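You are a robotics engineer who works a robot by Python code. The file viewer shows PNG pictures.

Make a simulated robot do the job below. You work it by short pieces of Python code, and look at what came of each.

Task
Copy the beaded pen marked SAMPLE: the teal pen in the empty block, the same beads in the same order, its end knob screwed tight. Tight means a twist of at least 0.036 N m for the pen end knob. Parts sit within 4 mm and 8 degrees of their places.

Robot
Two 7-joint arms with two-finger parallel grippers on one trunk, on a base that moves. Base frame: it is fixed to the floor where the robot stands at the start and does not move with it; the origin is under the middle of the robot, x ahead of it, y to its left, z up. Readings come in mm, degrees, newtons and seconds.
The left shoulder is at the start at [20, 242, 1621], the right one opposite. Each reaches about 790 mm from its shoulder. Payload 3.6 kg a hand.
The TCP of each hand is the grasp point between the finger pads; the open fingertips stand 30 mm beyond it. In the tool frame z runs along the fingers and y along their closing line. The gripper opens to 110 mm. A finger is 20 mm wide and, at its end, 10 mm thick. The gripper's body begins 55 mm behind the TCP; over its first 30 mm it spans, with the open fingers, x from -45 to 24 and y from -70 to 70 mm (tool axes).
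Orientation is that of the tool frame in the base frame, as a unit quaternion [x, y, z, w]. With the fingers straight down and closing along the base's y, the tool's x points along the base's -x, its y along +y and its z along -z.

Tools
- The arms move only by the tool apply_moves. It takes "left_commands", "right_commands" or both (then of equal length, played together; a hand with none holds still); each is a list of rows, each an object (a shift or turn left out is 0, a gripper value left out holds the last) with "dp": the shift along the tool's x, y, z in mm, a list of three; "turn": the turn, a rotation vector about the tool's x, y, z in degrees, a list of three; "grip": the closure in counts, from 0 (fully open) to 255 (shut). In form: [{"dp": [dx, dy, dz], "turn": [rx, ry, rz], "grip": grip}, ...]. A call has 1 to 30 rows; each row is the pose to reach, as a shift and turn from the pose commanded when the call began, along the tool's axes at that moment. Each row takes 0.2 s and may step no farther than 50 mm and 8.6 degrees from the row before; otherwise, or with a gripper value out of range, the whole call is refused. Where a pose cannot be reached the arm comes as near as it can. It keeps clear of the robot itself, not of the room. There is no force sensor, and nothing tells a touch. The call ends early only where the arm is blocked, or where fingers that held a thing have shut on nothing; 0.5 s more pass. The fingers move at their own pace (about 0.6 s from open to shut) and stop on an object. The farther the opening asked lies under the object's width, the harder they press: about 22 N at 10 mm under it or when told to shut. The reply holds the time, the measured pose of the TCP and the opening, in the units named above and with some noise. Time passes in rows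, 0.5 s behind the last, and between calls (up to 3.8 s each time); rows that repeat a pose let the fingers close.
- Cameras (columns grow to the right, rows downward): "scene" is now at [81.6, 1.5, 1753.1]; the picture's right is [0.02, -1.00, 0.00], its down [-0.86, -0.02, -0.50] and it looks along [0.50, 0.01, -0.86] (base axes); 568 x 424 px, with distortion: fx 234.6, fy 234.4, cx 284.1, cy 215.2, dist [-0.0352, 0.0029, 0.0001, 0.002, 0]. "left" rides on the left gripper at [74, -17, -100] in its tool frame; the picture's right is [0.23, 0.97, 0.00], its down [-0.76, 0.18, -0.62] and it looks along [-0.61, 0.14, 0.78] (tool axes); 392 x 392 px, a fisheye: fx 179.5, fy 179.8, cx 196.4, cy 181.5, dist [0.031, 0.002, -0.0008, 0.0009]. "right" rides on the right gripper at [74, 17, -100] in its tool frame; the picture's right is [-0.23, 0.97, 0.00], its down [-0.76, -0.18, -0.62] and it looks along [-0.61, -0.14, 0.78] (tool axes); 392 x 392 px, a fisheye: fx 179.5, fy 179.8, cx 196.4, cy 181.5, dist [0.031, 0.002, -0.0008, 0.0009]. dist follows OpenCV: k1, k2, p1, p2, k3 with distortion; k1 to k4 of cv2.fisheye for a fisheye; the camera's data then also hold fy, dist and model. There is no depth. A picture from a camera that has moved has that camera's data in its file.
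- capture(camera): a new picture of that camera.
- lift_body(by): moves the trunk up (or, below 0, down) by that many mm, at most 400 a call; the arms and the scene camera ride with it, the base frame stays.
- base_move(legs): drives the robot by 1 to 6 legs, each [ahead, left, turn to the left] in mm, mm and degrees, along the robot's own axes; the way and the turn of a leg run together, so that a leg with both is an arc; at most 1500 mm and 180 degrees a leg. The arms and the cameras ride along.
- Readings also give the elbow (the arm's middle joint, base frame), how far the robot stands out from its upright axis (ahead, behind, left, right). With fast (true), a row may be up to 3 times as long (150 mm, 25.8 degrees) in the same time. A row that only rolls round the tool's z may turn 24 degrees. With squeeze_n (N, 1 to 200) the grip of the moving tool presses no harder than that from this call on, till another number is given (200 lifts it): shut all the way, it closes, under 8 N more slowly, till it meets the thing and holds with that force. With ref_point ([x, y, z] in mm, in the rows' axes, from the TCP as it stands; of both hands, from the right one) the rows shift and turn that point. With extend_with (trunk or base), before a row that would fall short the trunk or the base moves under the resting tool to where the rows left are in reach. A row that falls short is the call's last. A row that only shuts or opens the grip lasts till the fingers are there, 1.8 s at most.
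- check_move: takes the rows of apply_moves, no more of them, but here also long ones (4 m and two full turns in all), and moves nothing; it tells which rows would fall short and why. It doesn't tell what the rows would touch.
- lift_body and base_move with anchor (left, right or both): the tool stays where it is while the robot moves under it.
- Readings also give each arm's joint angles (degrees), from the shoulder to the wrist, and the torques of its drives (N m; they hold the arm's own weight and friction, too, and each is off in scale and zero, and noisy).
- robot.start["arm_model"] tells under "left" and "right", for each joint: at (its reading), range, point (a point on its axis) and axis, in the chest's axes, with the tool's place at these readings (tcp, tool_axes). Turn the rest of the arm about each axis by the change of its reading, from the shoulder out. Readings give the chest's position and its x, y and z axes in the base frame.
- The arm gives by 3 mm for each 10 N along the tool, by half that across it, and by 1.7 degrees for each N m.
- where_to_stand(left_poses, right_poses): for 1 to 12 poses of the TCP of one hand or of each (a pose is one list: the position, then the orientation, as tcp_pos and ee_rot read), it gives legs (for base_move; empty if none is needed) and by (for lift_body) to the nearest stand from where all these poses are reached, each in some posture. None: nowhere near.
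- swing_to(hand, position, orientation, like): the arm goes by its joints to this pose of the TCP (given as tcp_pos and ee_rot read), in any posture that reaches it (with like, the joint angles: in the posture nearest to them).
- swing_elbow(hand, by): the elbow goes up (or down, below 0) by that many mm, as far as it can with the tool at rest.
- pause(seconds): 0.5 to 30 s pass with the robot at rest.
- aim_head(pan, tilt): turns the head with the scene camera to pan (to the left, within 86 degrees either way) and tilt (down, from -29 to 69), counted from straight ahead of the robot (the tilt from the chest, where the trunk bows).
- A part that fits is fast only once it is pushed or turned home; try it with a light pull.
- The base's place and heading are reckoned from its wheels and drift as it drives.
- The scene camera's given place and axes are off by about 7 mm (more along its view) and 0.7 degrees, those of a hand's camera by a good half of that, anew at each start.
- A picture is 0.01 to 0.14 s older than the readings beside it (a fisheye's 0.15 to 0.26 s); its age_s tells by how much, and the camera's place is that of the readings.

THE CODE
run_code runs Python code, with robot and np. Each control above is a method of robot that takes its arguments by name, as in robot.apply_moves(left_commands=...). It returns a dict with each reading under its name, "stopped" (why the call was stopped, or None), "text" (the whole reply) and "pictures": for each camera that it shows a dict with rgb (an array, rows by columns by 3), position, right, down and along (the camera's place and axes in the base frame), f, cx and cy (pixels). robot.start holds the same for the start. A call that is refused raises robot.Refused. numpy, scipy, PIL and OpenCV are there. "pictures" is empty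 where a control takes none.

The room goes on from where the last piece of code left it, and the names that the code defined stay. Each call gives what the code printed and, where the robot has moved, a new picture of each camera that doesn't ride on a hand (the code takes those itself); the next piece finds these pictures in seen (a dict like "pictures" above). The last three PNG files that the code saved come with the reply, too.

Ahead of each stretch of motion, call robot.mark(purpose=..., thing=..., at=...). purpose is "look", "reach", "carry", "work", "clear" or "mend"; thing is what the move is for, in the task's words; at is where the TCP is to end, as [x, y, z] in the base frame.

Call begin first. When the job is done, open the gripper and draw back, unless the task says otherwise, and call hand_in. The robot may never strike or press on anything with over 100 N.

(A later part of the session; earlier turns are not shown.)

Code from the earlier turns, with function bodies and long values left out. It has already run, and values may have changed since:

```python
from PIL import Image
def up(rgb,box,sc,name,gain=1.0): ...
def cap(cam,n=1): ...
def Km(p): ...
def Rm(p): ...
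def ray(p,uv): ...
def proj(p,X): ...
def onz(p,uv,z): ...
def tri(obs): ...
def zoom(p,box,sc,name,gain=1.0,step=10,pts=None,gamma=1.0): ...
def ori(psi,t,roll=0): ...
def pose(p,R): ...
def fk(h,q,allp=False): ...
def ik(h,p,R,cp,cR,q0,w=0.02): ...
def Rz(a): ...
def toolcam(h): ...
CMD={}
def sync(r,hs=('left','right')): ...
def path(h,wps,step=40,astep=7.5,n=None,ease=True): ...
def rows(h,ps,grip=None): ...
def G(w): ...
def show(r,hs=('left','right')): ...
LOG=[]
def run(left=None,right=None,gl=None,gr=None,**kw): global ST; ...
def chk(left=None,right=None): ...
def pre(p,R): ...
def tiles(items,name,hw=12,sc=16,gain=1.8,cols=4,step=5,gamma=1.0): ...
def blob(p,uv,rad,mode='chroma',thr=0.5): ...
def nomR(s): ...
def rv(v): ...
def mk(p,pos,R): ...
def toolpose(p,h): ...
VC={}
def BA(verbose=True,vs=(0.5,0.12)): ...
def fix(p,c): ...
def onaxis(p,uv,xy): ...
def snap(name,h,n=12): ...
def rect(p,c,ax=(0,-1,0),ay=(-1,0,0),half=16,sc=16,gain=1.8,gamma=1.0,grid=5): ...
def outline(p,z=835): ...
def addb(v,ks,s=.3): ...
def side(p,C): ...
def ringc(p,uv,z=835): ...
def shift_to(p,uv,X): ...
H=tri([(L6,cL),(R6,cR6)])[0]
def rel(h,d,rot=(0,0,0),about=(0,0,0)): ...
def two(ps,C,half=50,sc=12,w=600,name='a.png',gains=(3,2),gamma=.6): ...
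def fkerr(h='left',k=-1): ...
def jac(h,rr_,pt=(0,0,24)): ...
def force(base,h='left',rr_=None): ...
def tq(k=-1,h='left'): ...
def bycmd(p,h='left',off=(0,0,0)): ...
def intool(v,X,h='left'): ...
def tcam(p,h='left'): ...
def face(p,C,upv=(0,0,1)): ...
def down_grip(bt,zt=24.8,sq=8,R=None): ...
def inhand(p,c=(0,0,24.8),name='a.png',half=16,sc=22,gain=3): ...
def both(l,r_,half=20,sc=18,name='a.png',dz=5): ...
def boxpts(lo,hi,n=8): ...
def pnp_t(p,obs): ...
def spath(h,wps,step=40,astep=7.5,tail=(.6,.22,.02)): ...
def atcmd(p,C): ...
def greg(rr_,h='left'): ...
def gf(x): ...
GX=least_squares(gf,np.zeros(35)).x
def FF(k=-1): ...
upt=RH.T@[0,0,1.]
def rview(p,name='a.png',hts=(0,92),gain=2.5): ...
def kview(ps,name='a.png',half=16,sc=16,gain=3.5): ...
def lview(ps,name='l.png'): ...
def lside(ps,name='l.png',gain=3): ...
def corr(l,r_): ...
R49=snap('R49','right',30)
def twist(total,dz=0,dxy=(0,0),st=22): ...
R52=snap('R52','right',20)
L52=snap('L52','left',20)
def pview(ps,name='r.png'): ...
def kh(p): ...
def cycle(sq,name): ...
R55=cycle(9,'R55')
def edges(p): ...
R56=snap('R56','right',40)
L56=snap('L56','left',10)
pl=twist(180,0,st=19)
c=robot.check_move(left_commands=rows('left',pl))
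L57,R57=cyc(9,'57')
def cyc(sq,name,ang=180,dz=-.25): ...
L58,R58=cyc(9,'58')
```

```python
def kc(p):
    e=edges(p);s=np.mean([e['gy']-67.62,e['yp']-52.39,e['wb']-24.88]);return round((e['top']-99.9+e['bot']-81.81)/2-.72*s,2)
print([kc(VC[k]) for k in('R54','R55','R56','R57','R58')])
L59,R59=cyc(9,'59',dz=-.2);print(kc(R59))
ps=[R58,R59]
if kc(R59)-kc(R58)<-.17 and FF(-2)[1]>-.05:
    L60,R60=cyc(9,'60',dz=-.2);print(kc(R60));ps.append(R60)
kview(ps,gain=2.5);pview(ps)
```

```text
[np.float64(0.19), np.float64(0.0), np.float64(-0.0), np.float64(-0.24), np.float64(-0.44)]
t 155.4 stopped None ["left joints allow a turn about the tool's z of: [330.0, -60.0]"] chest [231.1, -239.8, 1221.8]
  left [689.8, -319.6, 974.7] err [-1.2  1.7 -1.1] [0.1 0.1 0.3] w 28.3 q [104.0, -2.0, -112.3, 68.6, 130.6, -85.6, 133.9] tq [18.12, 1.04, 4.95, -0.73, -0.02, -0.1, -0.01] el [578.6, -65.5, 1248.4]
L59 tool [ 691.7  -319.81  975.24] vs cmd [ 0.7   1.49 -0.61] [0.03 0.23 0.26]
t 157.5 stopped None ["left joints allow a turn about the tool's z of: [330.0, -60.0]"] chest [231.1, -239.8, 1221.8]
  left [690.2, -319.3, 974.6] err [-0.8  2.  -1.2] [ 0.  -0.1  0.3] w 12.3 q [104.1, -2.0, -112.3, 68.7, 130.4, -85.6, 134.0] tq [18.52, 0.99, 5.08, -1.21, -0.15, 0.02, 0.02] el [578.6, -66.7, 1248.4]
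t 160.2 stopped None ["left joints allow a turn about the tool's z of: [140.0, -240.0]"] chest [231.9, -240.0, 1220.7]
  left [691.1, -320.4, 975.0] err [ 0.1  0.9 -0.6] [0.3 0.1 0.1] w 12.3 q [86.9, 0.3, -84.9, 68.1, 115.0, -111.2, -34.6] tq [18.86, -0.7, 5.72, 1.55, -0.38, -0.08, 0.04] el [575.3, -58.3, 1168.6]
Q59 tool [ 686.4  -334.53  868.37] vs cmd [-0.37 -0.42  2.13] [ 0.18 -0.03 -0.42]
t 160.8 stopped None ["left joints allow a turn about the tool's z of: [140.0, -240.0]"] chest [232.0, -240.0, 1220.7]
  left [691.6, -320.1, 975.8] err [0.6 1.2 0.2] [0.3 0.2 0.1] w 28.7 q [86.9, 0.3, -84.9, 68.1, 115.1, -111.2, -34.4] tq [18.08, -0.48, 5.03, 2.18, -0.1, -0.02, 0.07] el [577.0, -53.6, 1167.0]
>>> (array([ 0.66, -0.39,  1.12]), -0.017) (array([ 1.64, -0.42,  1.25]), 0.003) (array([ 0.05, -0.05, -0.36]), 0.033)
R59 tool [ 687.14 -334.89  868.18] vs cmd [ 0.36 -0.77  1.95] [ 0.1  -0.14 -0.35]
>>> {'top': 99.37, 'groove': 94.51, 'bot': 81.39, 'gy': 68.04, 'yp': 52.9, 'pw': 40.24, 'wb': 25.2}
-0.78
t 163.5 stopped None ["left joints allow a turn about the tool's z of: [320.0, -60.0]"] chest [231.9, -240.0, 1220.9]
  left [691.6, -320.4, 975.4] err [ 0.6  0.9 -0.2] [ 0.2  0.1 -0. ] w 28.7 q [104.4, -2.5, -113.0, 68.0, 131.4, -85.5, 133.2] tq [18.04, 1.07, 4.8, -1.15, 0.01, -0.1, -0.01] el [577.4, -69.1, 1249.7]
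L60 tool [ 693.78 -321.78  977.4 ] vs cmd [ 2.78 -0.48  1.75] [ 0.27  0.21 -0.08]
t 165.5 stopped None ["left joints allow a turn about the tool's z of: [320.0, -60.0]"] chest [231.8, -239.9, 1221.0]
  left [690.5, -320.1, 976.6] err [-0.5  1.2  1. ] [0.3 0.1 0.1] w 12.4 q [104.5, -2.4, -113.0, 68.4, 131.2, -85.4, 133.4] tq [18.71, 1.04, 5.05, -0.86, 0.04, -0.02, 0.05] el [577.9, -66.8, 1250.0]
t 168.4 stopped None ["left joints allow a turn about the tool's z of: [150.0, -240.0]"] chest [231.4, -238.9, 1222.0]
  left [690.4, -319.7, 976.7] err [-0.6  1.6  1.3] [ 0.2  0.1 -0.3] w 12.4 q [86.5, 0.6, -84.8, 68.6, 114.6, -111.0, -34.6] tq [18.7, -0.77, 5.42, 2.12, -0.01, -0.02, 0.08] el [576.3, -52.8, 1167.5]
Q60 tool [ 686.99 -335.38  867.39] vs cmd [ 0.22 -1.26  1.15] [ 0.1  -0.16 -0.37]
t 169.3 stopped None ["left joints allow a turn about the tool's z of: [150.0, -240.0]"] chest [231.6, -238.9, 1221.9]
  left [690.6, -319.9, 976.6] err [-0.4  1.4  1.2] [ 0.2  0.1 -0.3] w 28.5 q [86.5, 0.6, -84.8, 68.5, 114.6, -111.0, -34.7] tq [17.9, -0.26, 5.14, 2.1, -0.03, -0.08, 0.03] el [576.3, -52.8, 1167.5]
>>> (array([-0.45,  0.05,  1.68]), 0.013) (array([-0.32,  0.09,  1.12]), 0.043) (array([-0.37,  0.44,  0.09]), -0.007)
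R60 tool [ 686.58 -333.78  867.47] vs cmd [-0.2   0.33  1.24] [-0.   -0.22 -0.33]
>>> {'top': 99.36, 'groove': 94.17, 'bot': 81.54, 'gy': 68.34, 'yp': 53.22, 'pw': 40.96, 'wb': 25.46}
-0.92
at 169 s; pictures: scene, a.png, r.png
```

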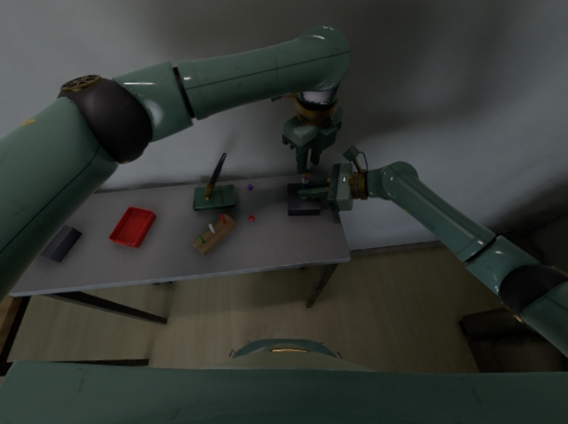

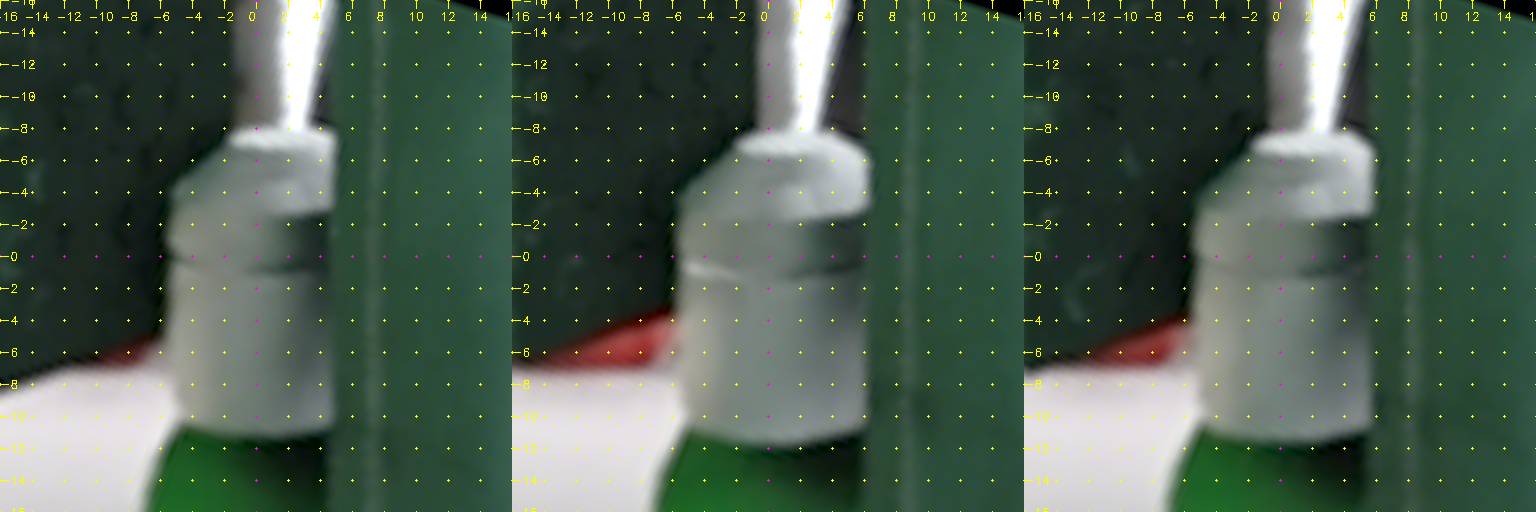

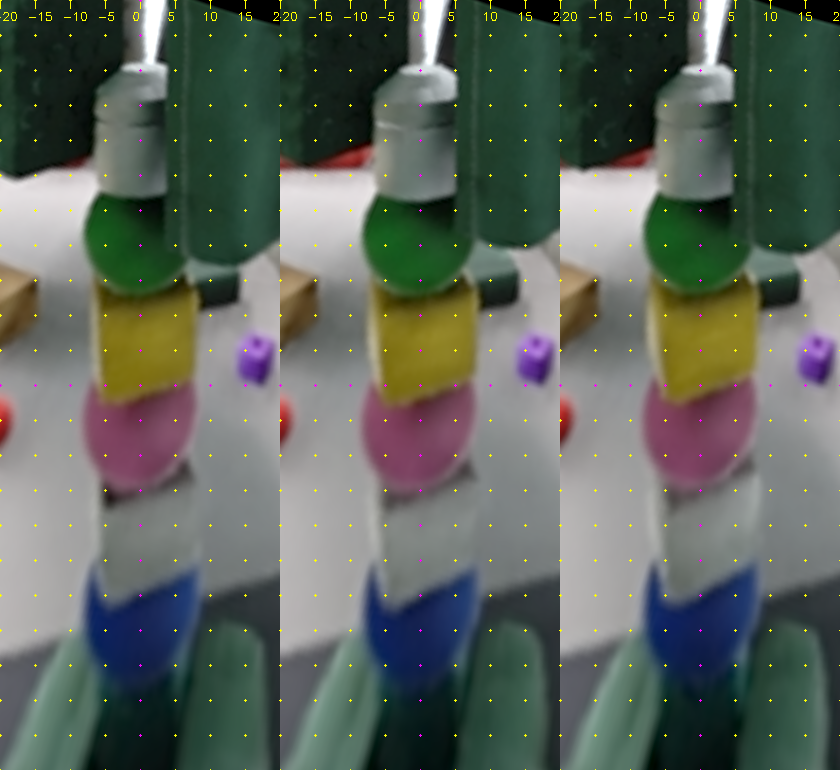

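```python
L61,R61=cyc(9,'61',dz=-.3);print(kc(R61))
kview([R59,R60,R61],gain=2.5);pview([R59,R60,VC['Q61'],R61]);lview([L60,L61])
```

```text
t 172.2 stopped None ["left joints allow a turn about the tool's z of: [330.0, -60.0]"] chest [233.4, -239.2, 1220.8]
  left [690.8, -319.3, 975.6] err [-0.2  2.   0.2] [0.4 0.  0.2] w 28.5 q [104.2, -2.2, -112.2, 68.7, 130.5, -86.0, 134.3] tq [17.79, 1.38, 5.04, -0.96, -0.08, -0.1, -0.01] el [576.5, -67.5, 1246.3]
L61 tool [ 691.72 -320.69  976.36] vs cmd [0.72 0.61 0.91] [0.41 0.07 0.22]
t 173.9 stopped None ["left joints allow a turn about the tool's z of: [330.0, -60.0]"] chest [233.3, -239.1, 1220.8]
  left [691.1, -318.3, 975.1] err [ 0.1  3.  -0.3] [-0.  -0.3  0.2] w 12.5 q [104.1, -1.8, -112.1, 69.1, 130.0, -85.6, 134.3] tq [19.14, 1.52, 5.13, -1.43, -0.15, 0.0, 0.03] el [576.6, -65.1, 1247.2]
t 177.5 stopped None ["left joints allow a turn about the tool's z of: [140.0, -240.0]"] chest [231.3, -238.8, 1221.6]
  left [691.0, -318.6, 975.3] err [0.  2.7 0.2] [-0.1 -0.1 -0.2] w 12.4 q [86.5, 0.6, -84.7, 68.5, 114.4, -110.8, -34.7] tq [16.51, -1.57, 4.47, 1.72, 0.14, 0.11, 0.03] el [575.9, -55.0, 1168.6]
Q61 tool [ 685.33 -335.02  866.78] vs cmd [-1.44 -0.91  0.55] [ 0.28 -0.1  -0.04]
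t 178.4 stopped None ["left joints allow a turn about the tool's z of: [140.0, -240.0]"] chest [231.4, -239.0, 1221.2]
  left [690.3, -319.6, 974.5] err [-0.7  1.7 -0.6] [-0.1 -0.1 -0.2] w 28.0 q [86.4, 0.6, -84.7, 68.7, 114.4, -110.8, -34.6] tq [18.33, -1.07, 5.16, 1.96, -0.07, -0.04, 0.04] el [575.9, -55.0, 1168.6]
>>> (array([ 0.79, -0.12,  1.9 ]), -0.007) (array([-0.71, -0.67, -3.04]), -0.007) (array([-0.02,  0.02,  0.11]), 0.003)
R61 tool [ 685.55 -334.3   867.65] vs cmd [-1.22 -0.19  1.42] [-0.02 -0.14 -0.08]
>>> {'top': 99.35, 'groove': 94.37, 'bot': 81.55, 'gy': 68.34, 'yp': 53.21, 'pw': 40.74, 'wb': 25.4}
-0.9
at 178 s; pictures: scene, a.png, r.png, l.png
```

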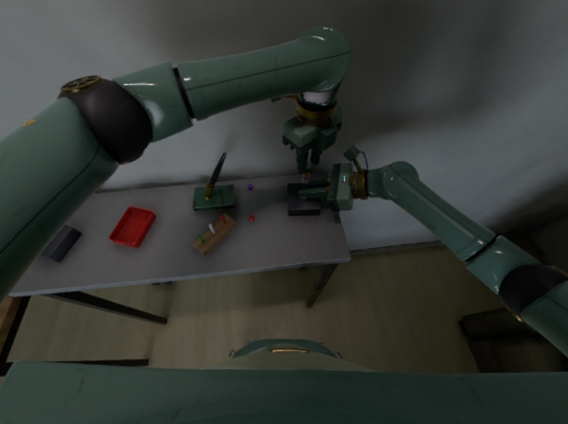

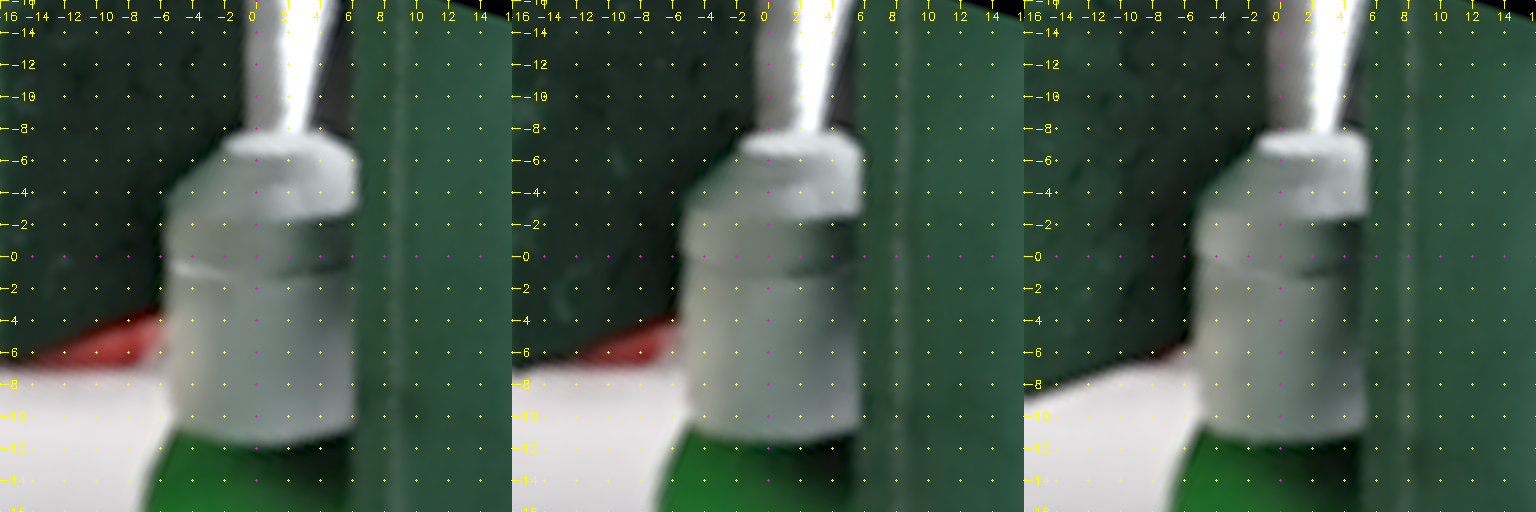

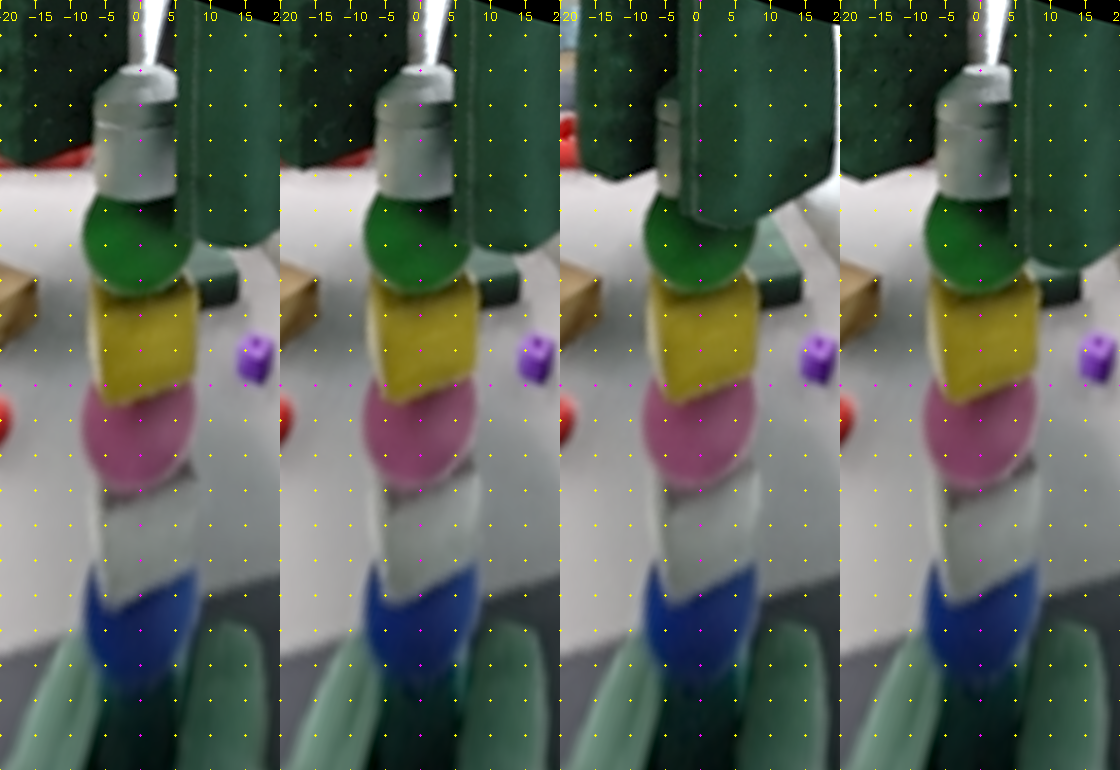

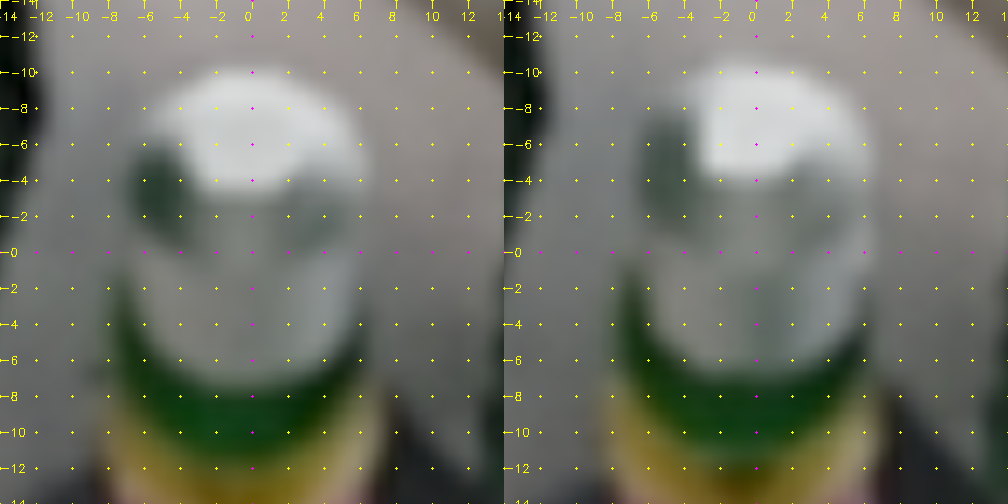

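```python
import io,contextlib
def quiet(*a,**k):
    with contextlib.redirect_stdout(io.StringIO()): return run(*a,**k)
r=quiet([rel('left',[0,0,.4])],gl=255,squeeze_n=9);print('closed',r['left_grip_width'],FF(),r['right_joint torques'])
Qa=snap('Qa','right',20)
t7=[]
for i in range(6):
    r=quiet([rel('left',[0,0,0],(0,0,-a)) for a in(1,2.6)]);t7.append(FF()[1]);print(r['t'],r['left_grip_width'],r['left_joint angles'][6],FF(),r['right_joint torques'])
print(np.mean(t7))
Qb=snap('Qb','right',20);pview([R61,Qa,Qb])
```

```text
closed 12.0 (array([ 0.22, -0.39, -1.24]), -0.027) [11.09, 1.75, 5.06, 6.88, 0.79, 0.43, 0.11]
Qa tool [ 685.58 -334.53  867.69] vs cmd [-1.2  -0.42  1.46] [ 0.02  0.09 -0.33]
181.0 12.0 -36.8 (array([-0.31, -0.03, -1.46]), -0.057) [10.77, 1.8, 5.16, 7.09, 0.69, 0.44, 0.1]
181.9 12.1 -39.4 (array([ 1.36, -0.43, -2.02]), -0.017) [10.96, 1.85, 4.98, 7.34, 0.71, 0.33, 0.11]
182.9 12.1 -41.8 (array([ 0.87, -0.07,  1.1 ]), -0.027) [11.6, 2.15, 4.9, 6.89, 0.69, 0.29, 0.15]
183.9 12.1 -44.3 (array([ 1.43, -0.34, -1.41]), -0.067) [11.59, 1.15, 4.88, 6.65, 0.61, 0.15, 0.05]
184.6 12.6 -46.5 (array([ 0.16, -0.07, -1.06]), -0.087) [11.07, 2.03, 5.31, 6.85, 0.57, 0.36, 0.15]
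185.3 12.7 -49.4 (array([ 1.43, -0.13, -1.1 ]), -0.037) [11.53, 1.2, 4.95, 6.68, 0.61, 0.27, 0.06]
-0.048666666666666664
Qb tool [ 685.62 -334.46  867.87] vs cmd [-1.16 -0.34  1.63] [-0.1  -0.05 -0.21]
at 185 s; pictures: scene, r.png
```

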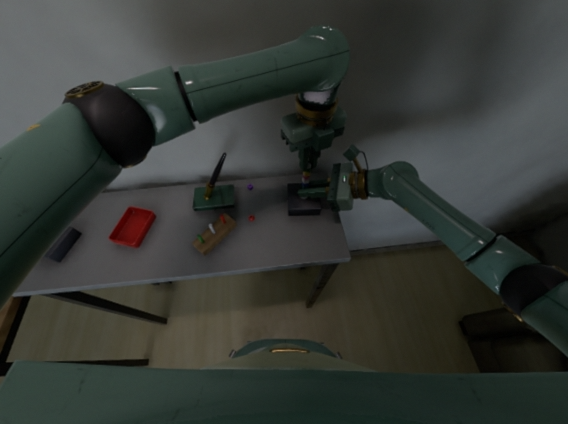

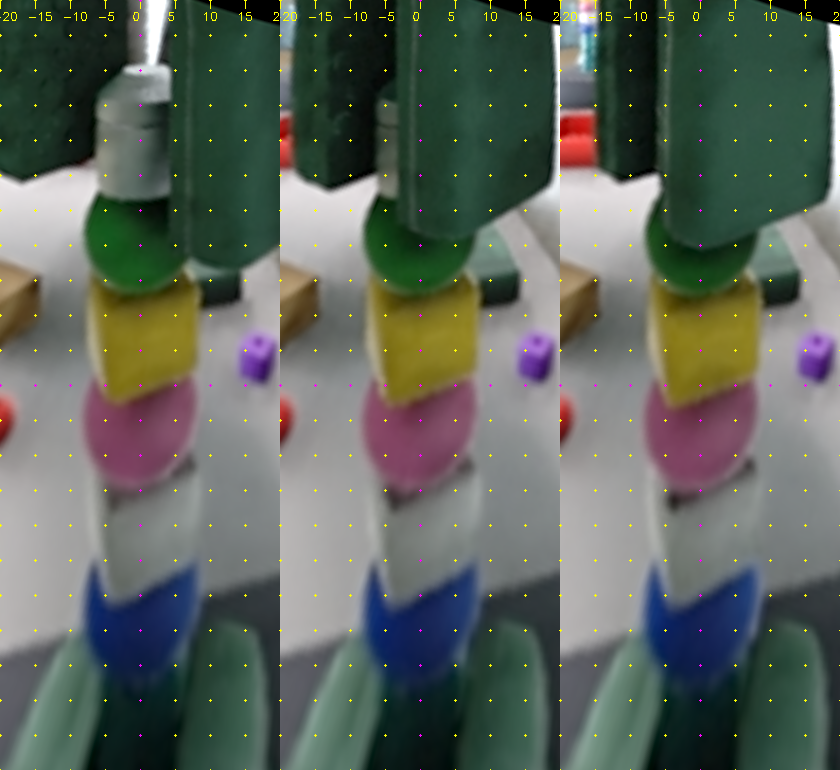

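```python
rowsq=[]
for i in range(1,len(LOG)):
    a,b=LOG[i-1][0],LOG[i][0]
    dq=b['left_joint angles'][6]-a['left_joint angles'][6]
    free=(b['t']<103 and not 24.8<b['t']<28.5) or b['left_grip_width']>18 or 112<b['t']<117.5
    if free: rowsq.append((dq,FF(i)[1]))
q_=np.array(rowsq)
for nm,m in(('cw big',q_[:,0]<-5),('cw small',(q_[:,0]<-.25)&(q_[:,0]>=-5)),('still',np.abs(q_[:,0])<=.25),('ccw',q_[:,0]>.25)):
    print(nm,m.sum(),q_[m,1].mean().round(3),(q_[m,1].std()/np.sqrt(m.sum())).round(3))
print('scale',GX[21:28])
def cubeyaw(p):
    im=rect(tcam(p,'right'),np.array([0,-.7,20.])+upt*58,(0,1,0),-upt,half=12,sc=20,gain=None);return im
Image.fromarray(np.hstack([rect(tcam(VC[k],'right'),np.array([0,-.7,20.])+upt*60,(0,1,0),-upt,half=12,sc=10,gain=3,grid=4) for k in('Q60','R60','Q61','R61','Qa','Qb')])).save('a.png')
```

```text
cw big 11 0.011 0.007
cw small 15 -0.005 0.007
still 19 0.002 0.005
ccw 15 -0.014 0.008
scale [ 0.08 -0.05 -0.08 -0.01  0.    0.03 -0.  ]
at 185 s; pictures: a.png
```

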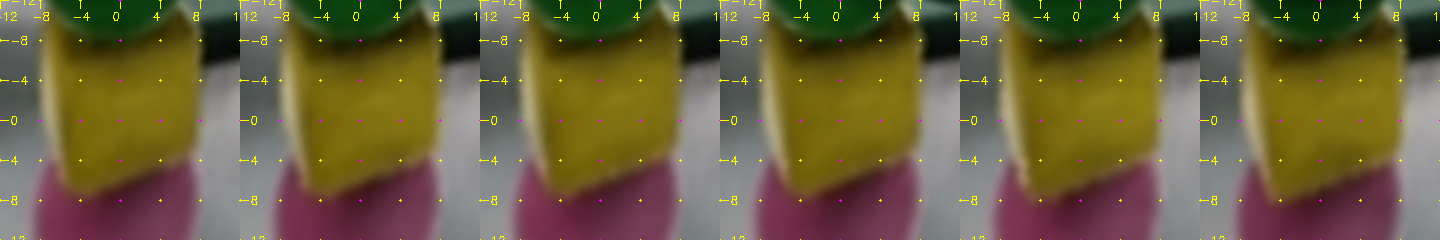

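```python
r=quiet([rel('left',[0,0,0])],gl=G(28));print(FF())
r=run(twist(93.6,.3,st=19),fast=True);print(FF())
R62=snap('R62','right',40);L62=snap('L62','left',20);print(edges(R62),kc(R62))
kview([R60,R61,R62],gain=2.5);lview([L56,L62]);pview([R56,R61,R62])
```

```text
(array([-0.04, -0.03, -0.45]), -0.007)
t 187.5 stopped None ["left joints allow a turn about the tool's z of: [220.0, -160.0]"] chest [231.3, -238.9, 1221.2]
  left [693.0, -319.8, 975.5] err [ 2.   1.5 -0.3] [ 0.  -0.2  0.1] w 27.7 q [93.1, 0.6, -94.9, 68.8, 119.4, -101.2, 40.1] tq [18.31, -0.45, 5.04, 0.75, 0.05, -0.1, 0.04] el [582.1, -51.8, 1199.5]
(array([-0.57,  0.56,  0.06]), 0.003)
R62 tool [ 685.75 -333.94  867.42] vs cmd [-1.02  0.18  1.19] [-0.14 -0.13 -0.19]
L62 tool [ 691.44 -320.71  975.11] vs cmd [ 0.44  0.59 -0.74] [ 0.02 -0.17  0.16]
{'top': 99.21, 'groove': 91.44, 'bot': 81.25, 'gy': 68.29, 'yp': 53.23, 'pw': 40.53, 'wb': 25.33} -1.1
at 188 s; pictures: scene, a.png, l.png, r.png
```

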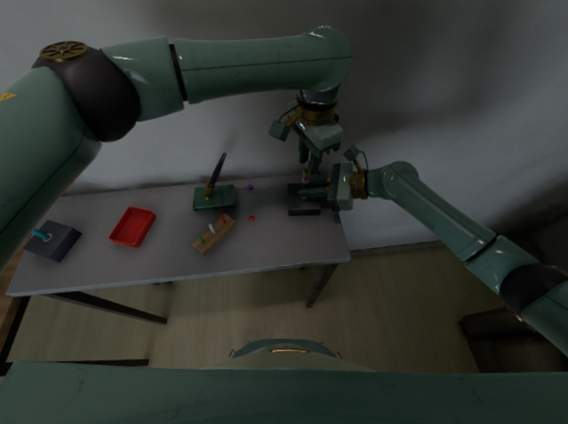

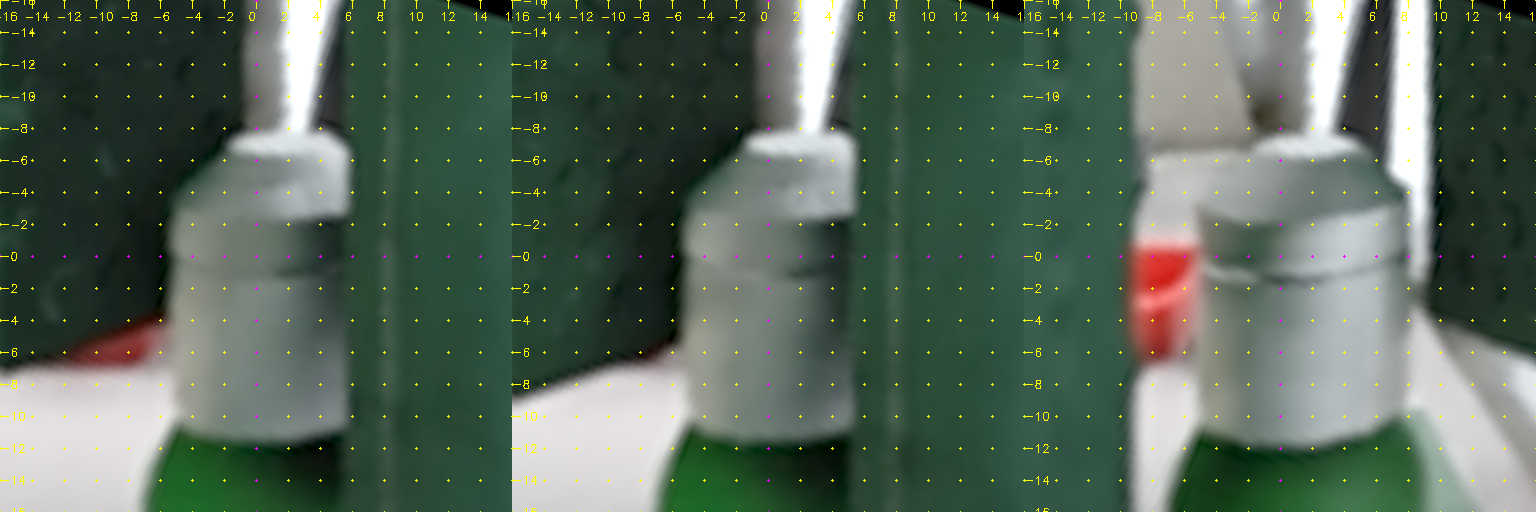

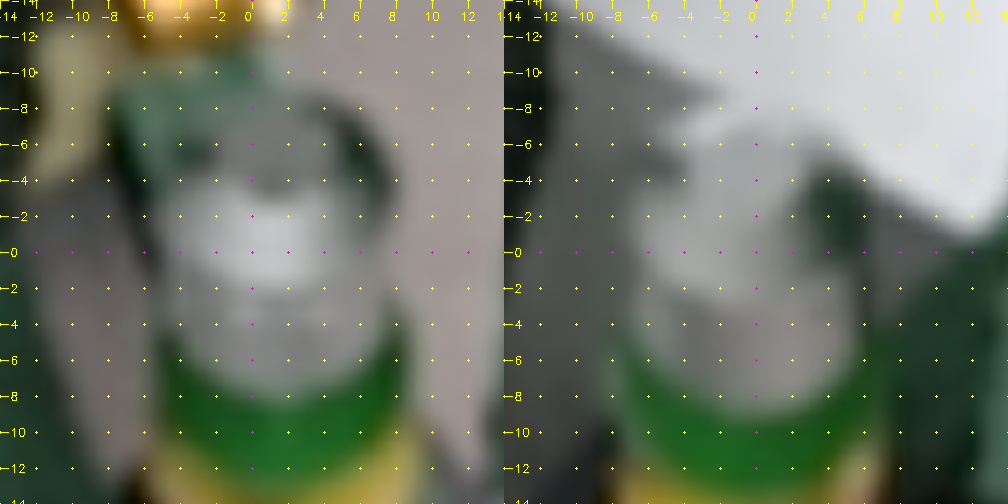

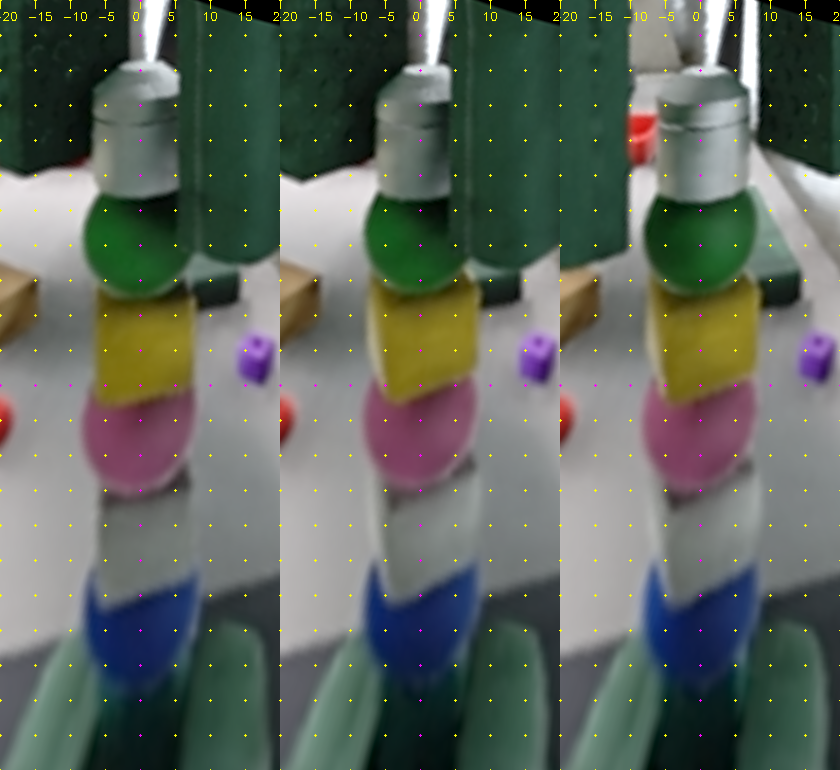

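```python
r=quiet([rel('left',CMD['left'][1]@[0,.3,0])],gl=255,squeeze_n=8);print('closed',r['left_grip_width'],FF())
La=snap('La','left',20)
r=quiet([rel('left',[0,0,z]) for z in(1,1.3)]);print('pull',r['left_grip_width'],FF())
Lb=snap('Lb','left',20);Qs=[snap('Qc','right',20)];Ls=[La,Lb];t7=[]
for i in range(8):
    r=quiet([rel('left',[0,0,0],(0,0,-a)) for a in(3,6,7.5)]);t7.append(FF()[1]);print(r['t'],r['left_grip_width'],r['left_joint angles'][6],FF())
    if i in(3,7): Qs.append(fix(cap('right',20),'right'));Ls.append(fix(cap('left',20),'left'))
    if len(t7)>1 and np.mean(t7[-2:])<-.095: break
print(np.mean(t7))
if i not in(3,7): Qs.append(fix(cap('right',20),'right'));Ls.append(fix(cap('left',20),'left'))
kview(Qs,gain=2.5);lview(Ls[-3:]);pview([R62]+Qs);print([kc(q) for q in Qs])
```

```text
closed 12.5 (array([-1.27,  0.38,  1.1 ]), 0.003)
La tool [ 691.9  -320.52  975.77] vs cmd [ 0.63  0.66 -0.08] [ 0.13 -0.12  0.29]
pull 12.6 (array([-1.2 ,  1.43,  4.45]), -0.037)
Lb tool [ 691.75 -320.19  976.48] vs cmd [ 0.48  0.98 -0.67] [-0.05 -0.03  0.21]
Qc tool [ 685.65 -333.9   867.49] vs cmd [-1.13  0.22  1.26] [-0.17 -0.2  -0.16]
190.7 12.6 32.9 (array([-0.52,  0.47,  2.13]), -0.027)
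191.6 12.6 25.8 (array([ 0.42,  0.11, -1.06]), 0.023)
192.6 12.5 18.3 (array([-0.73,  0.65,  1.71]), -0.027)
193.5 12.4 11.3 (array([-0.9 ,  1.14,  2.22]), -0.057)
194.6 12.1 3.9 (array([ 1.04,  0.8 , -0.56]), -0.047)
195.4 12.3 -2.8 (array([-0.28,  0.08,  0.77]), -0.077)
196.5 12.4 -9.9 (array([-0.86,  0.9 , -0.99]), -0.047)
197.5 12.4 -17.2 (array([0.59, 0.24, 1.85]), -0.037)
-0.037
[np.float64(-1.02), np.float64(-1.11), np.float64(-1.0)]
at 198 s; pictures: scene, a.png, l.png, r.png
```

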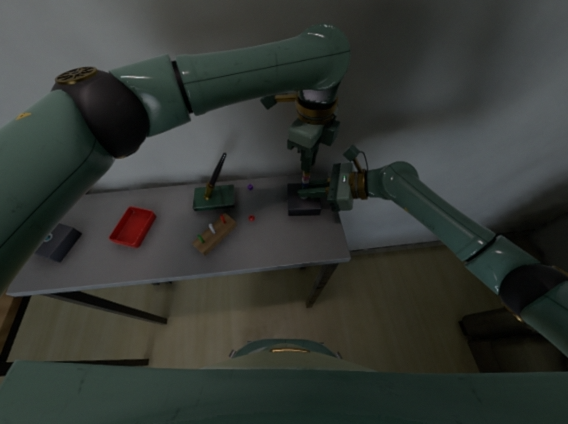

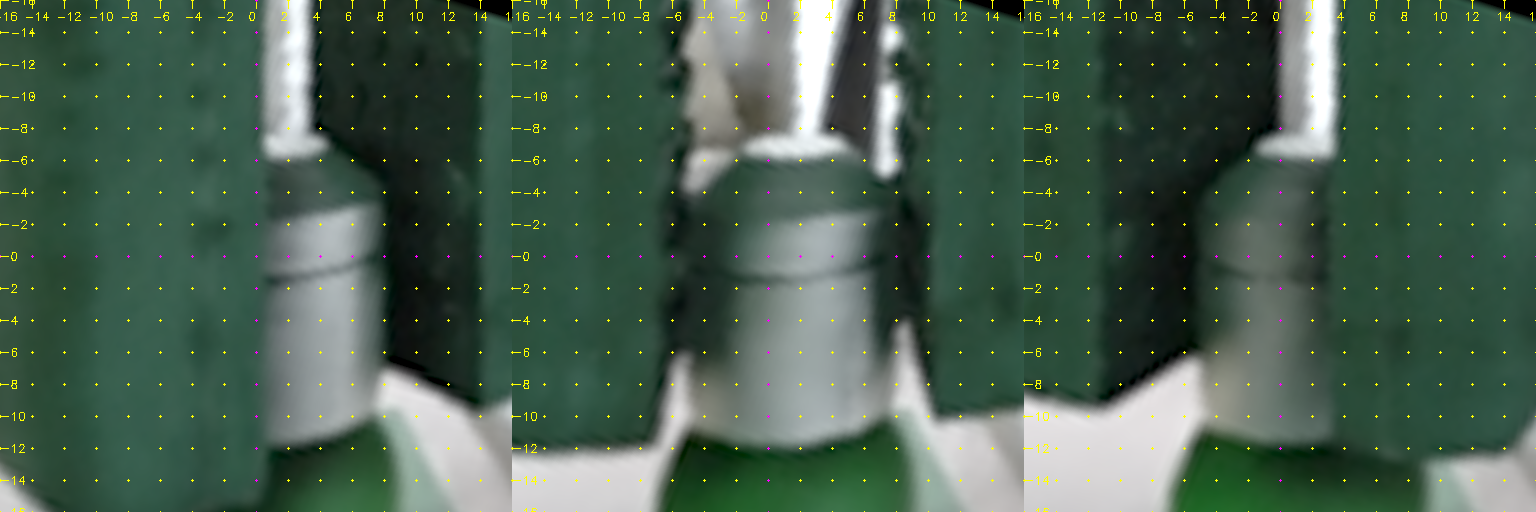

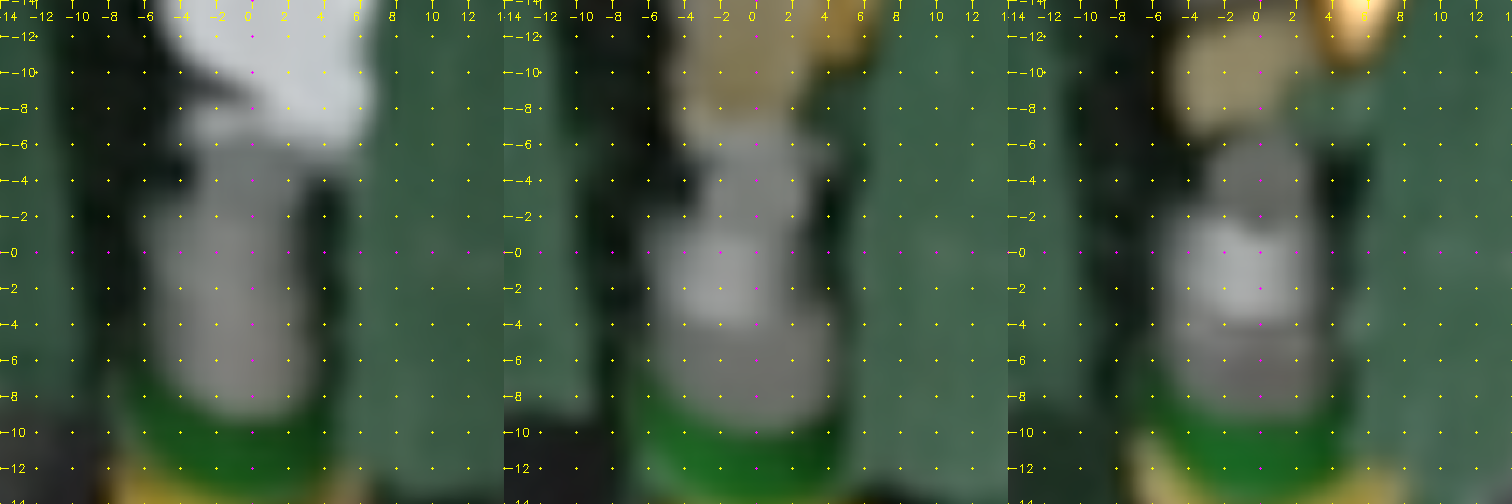

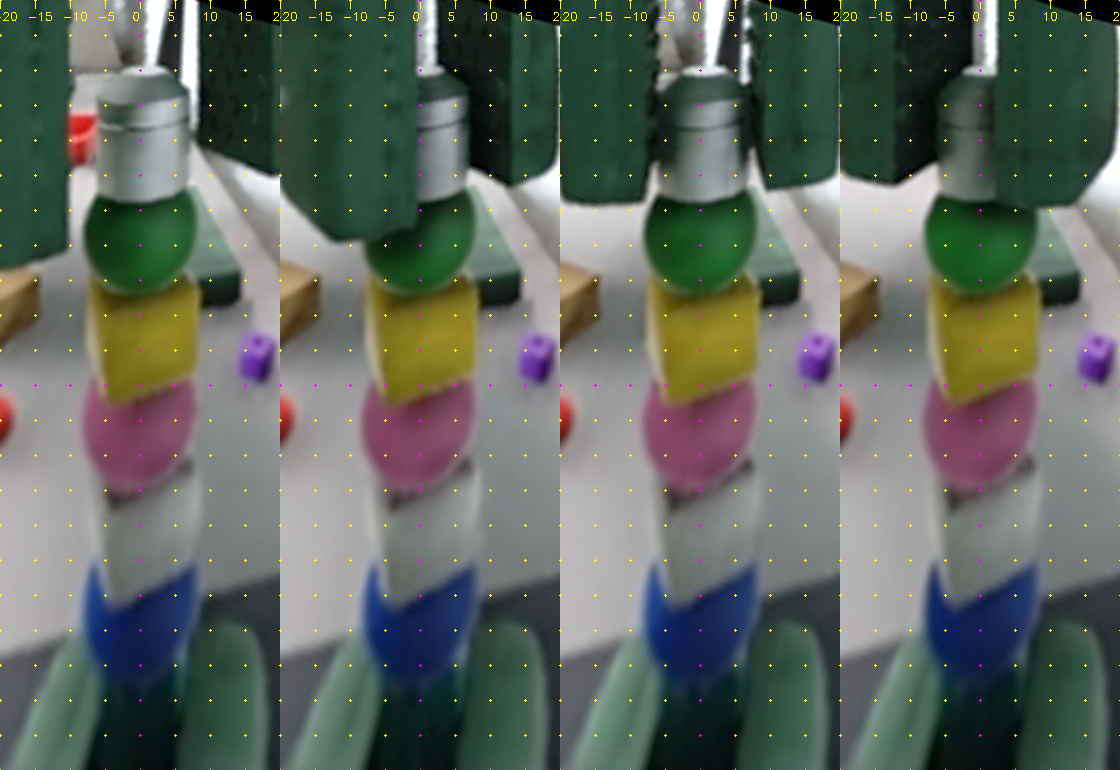

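```python
t7=[]
for i in range(6):
    r=quiet([rel('left',[0,0,-.05],(0,0,-a)) for a in((0,2.5,5) if i==0 else (2.5,5))],gl=255,squeeze_n=14);t7.append(FF()[1]);print(r['t'],r['left_grip_width'],r['left_joint angles'][6],FF())
    if len(t7)>1 and np.mean(t7[-2:])<-.09: break
print(np.mean(t7))
Qd=snap('Qd','right',20);pview([R62,Qs[-1],Qd])
```

```text
198.4 12.3 -22.0 (array([ 1.65, -0.43, -1.24]), -0.067)
199.2 12.2 -26.9 (array([0.49, 0.53, 1.84]), -0.027)
199.9 12.4 -31.1 (array([0.71, 0.12, 1.98]), -0.057)
200.6 12.0 -36.1 (array([ 0.19, -0.06, -1.01]), 0.033)
201.3 12.0 -40.8 (array([ 0.43, -0.21,  1.57]), -0.037)
201.9 12.0 -45.6 (array([0.43, 0.34, 2.33]), -0.027)
-0.030333333333333334
Qd tool [ 686.   -336.01  867.91] vs cmd [-0.78 -1.89  1.68] [ 0.04 -0.05 -0.38]
at 202 s; pictures: scene, r.png
```

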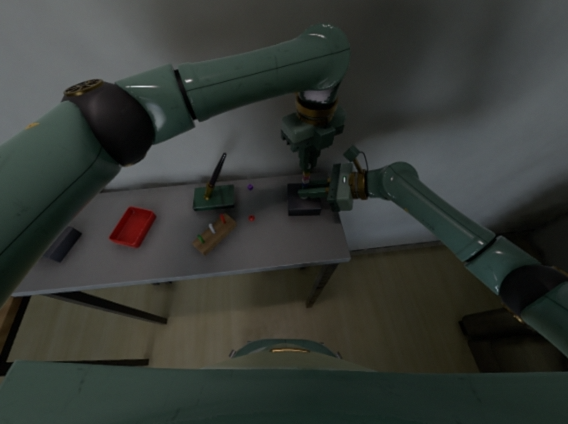

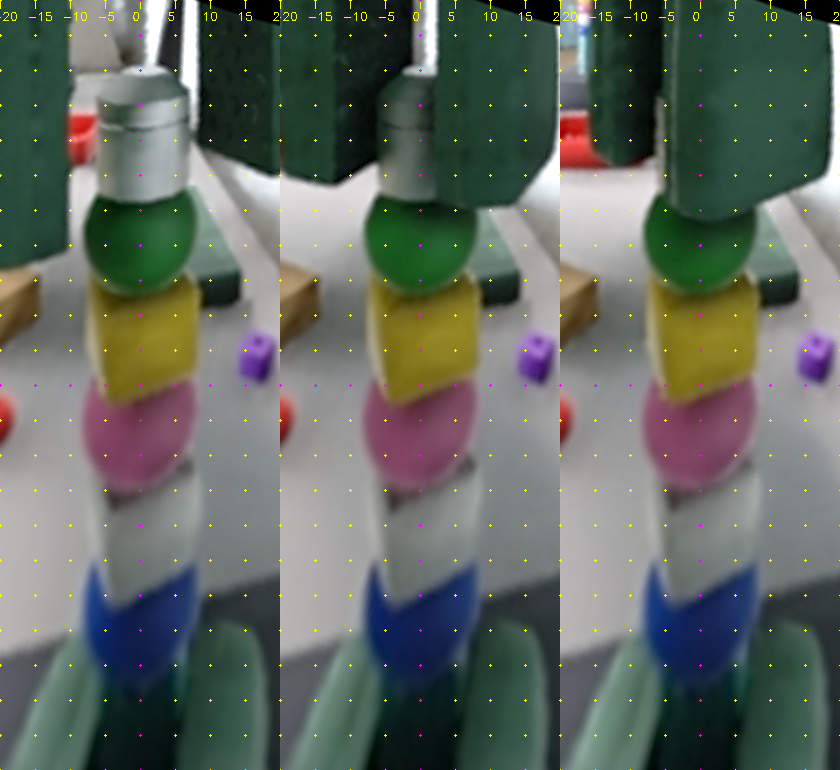

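```python
r=quiet([rel('left',[0,0,0])],gl=G(24));print(FF())
r=quiet(twist(75,-1.4,st=19),fast=True);print(FF(),CMD['left'][0])
R63=snap('R63','right',30);print(kc(R63))
r=quiet([rel('left',[0,0,0])],gl=255,squeeze_n=20);print('closed',r['left_grip_width'],FF())
Qe=snap('Qe','right',20);Le=snap('Le','left',10)
t7=[]
for i in range(8):
    r=quiet([rel('left',[0,0,0],(0,0,-a)) for a in(1.8,3.75)]);t7.append(FF()[1]);print(r['t'],r['left_grip_width'],r['left_joint angles'][6],FF())
    if len(t7)>2 and np.mean(t7[-3:])<-.072: break
print(np.mean(t7))
Qf=snap('Qf','right',20);Lf=snap('Lf','left',10);pview([R62,R63,Qe,Qf]);kview([R63,Qe,Qf],gain=2.5);lview([Le,Lf])
```

```text
(array([-0.38,  0.43,  0.15]), -0.007)
(array([-0.32,  0.08, -0.05]), 0.003) [ 691.27 -321.17  975.45]
R63 tool [ 685.98 -335.99  867.76] vs cmd [-0.79 -1.87  1.53] [-0.01 -0.1  -0.27]
-1.08
closed 12.2 (array([ 0.11, -0.08,  0.26]), -0.057)
Qe tool [ 685.93 -335.98  867.77] vs cmd [-0.85 -1.87  1.53] [-0.   -0.05 -0.3 ]
Le tool [ 691.9  -320.54  976.17] vs cmd [0.63 0.63 0.72] [ 0.27 -0.18 -0.17]
205.3 12.4 22.1 (array([ 0.42, -0.04, -1.47]), -0.037)
206.2 12.2 18.6 (array([ 0.06,  0.91, -1.05]), -0.087)
207.0 12.3 15.1 (array([0.17, 0.6 , 1.62]), -0.087)
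207.7 12.2 11.6 (array([-1.02,  1.96,  2.27]), -0.097)
-0.077
Qf tool [ 685.93 -336.24  867.38] vs cmd [-0.84 -2.13  1.15] [-0.09 -0.19 -0.45]
Lf tool [ 692.61 -320.65  977.92] vs cmd [1.34 0.53 2.47] [-0.08 -0.08 -0.  ]
at 208 s; pictures: scene, r.png, a.png, l.png
```

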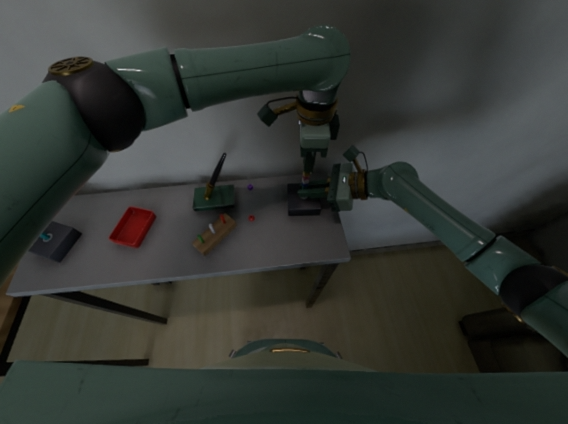

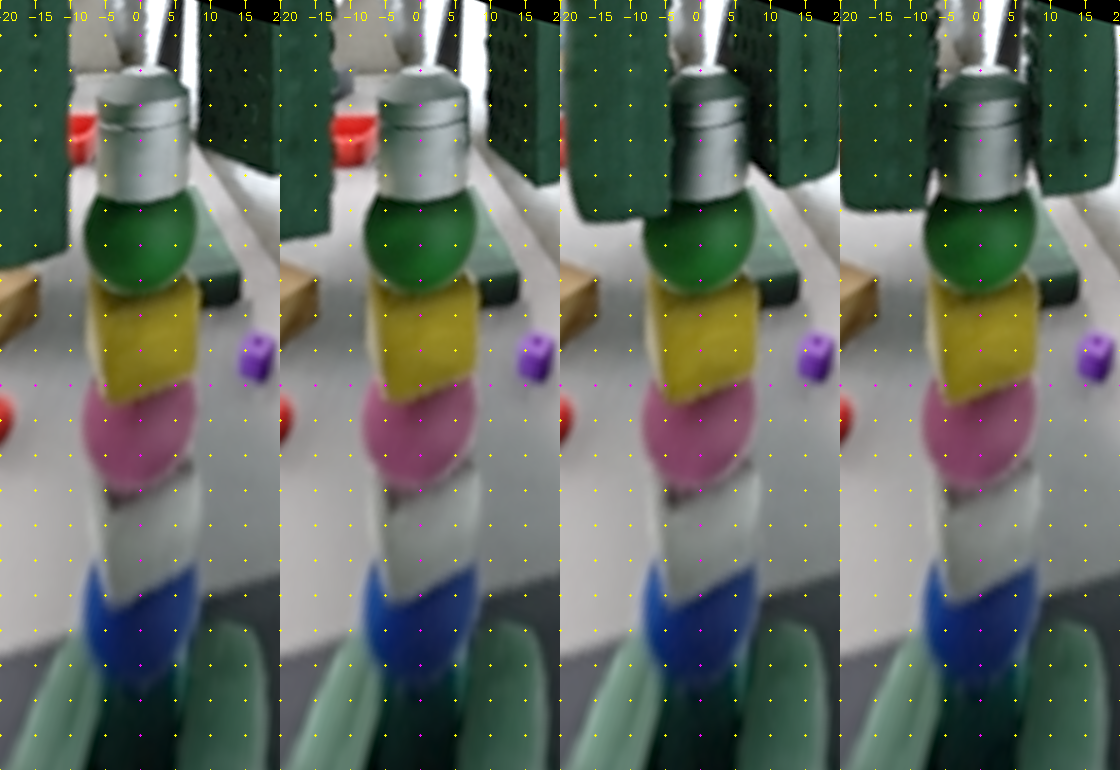

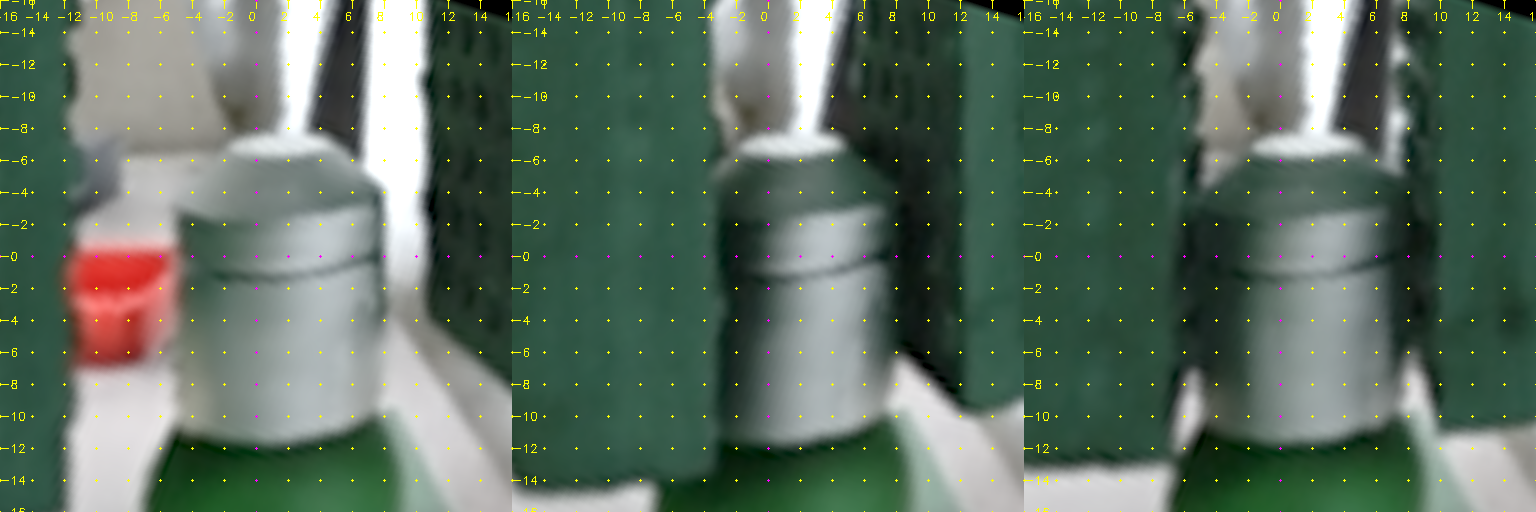

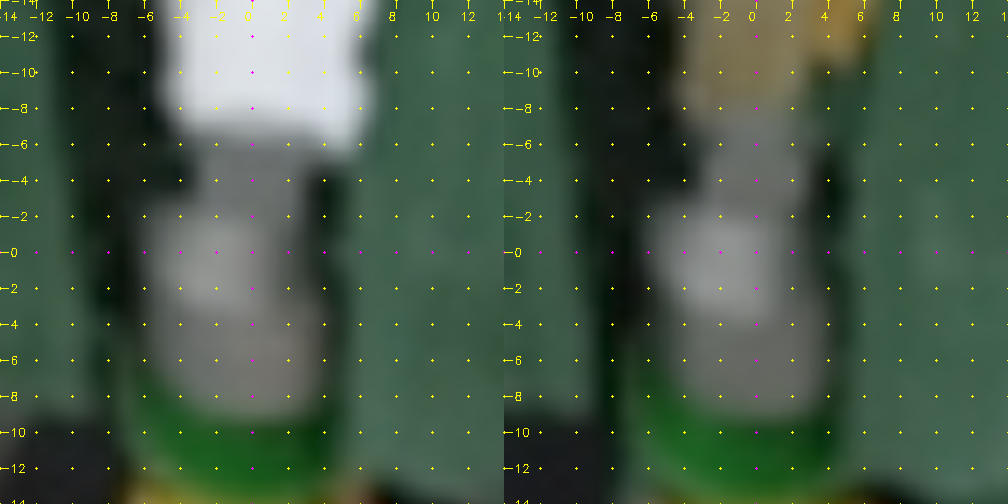

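```python
print(CMD['left'][0],CMD['right'][0])
print(np.round(CMD['left'][1] if isinstance(CMD['left'][1],np.ndarray) else CMD['left'][1].as_matrix(),3))
print(np.round(CMD['right'][1] if isinstance(CMD['right'][1],np.ndarray) else CMD['right'][1].as_matrix(),3))
print(H)
```

```text
[ 691.27 -321.17  975.45] [ 686.77 -334.12  866.24]
[[ 0.09  1.    0.  ]
 [ 1.   -0.09  0.  ]
 [ 0.    0.   -1.  ]]
[[ 0.12  0.96  0.27]
 [ 0.4  -0.29  0.87]
 [ 0.91  0.   -0.42]]
[ 692.05 -318.86  836.38]
at 208 s; pictures: none, as the robot has not moved
```

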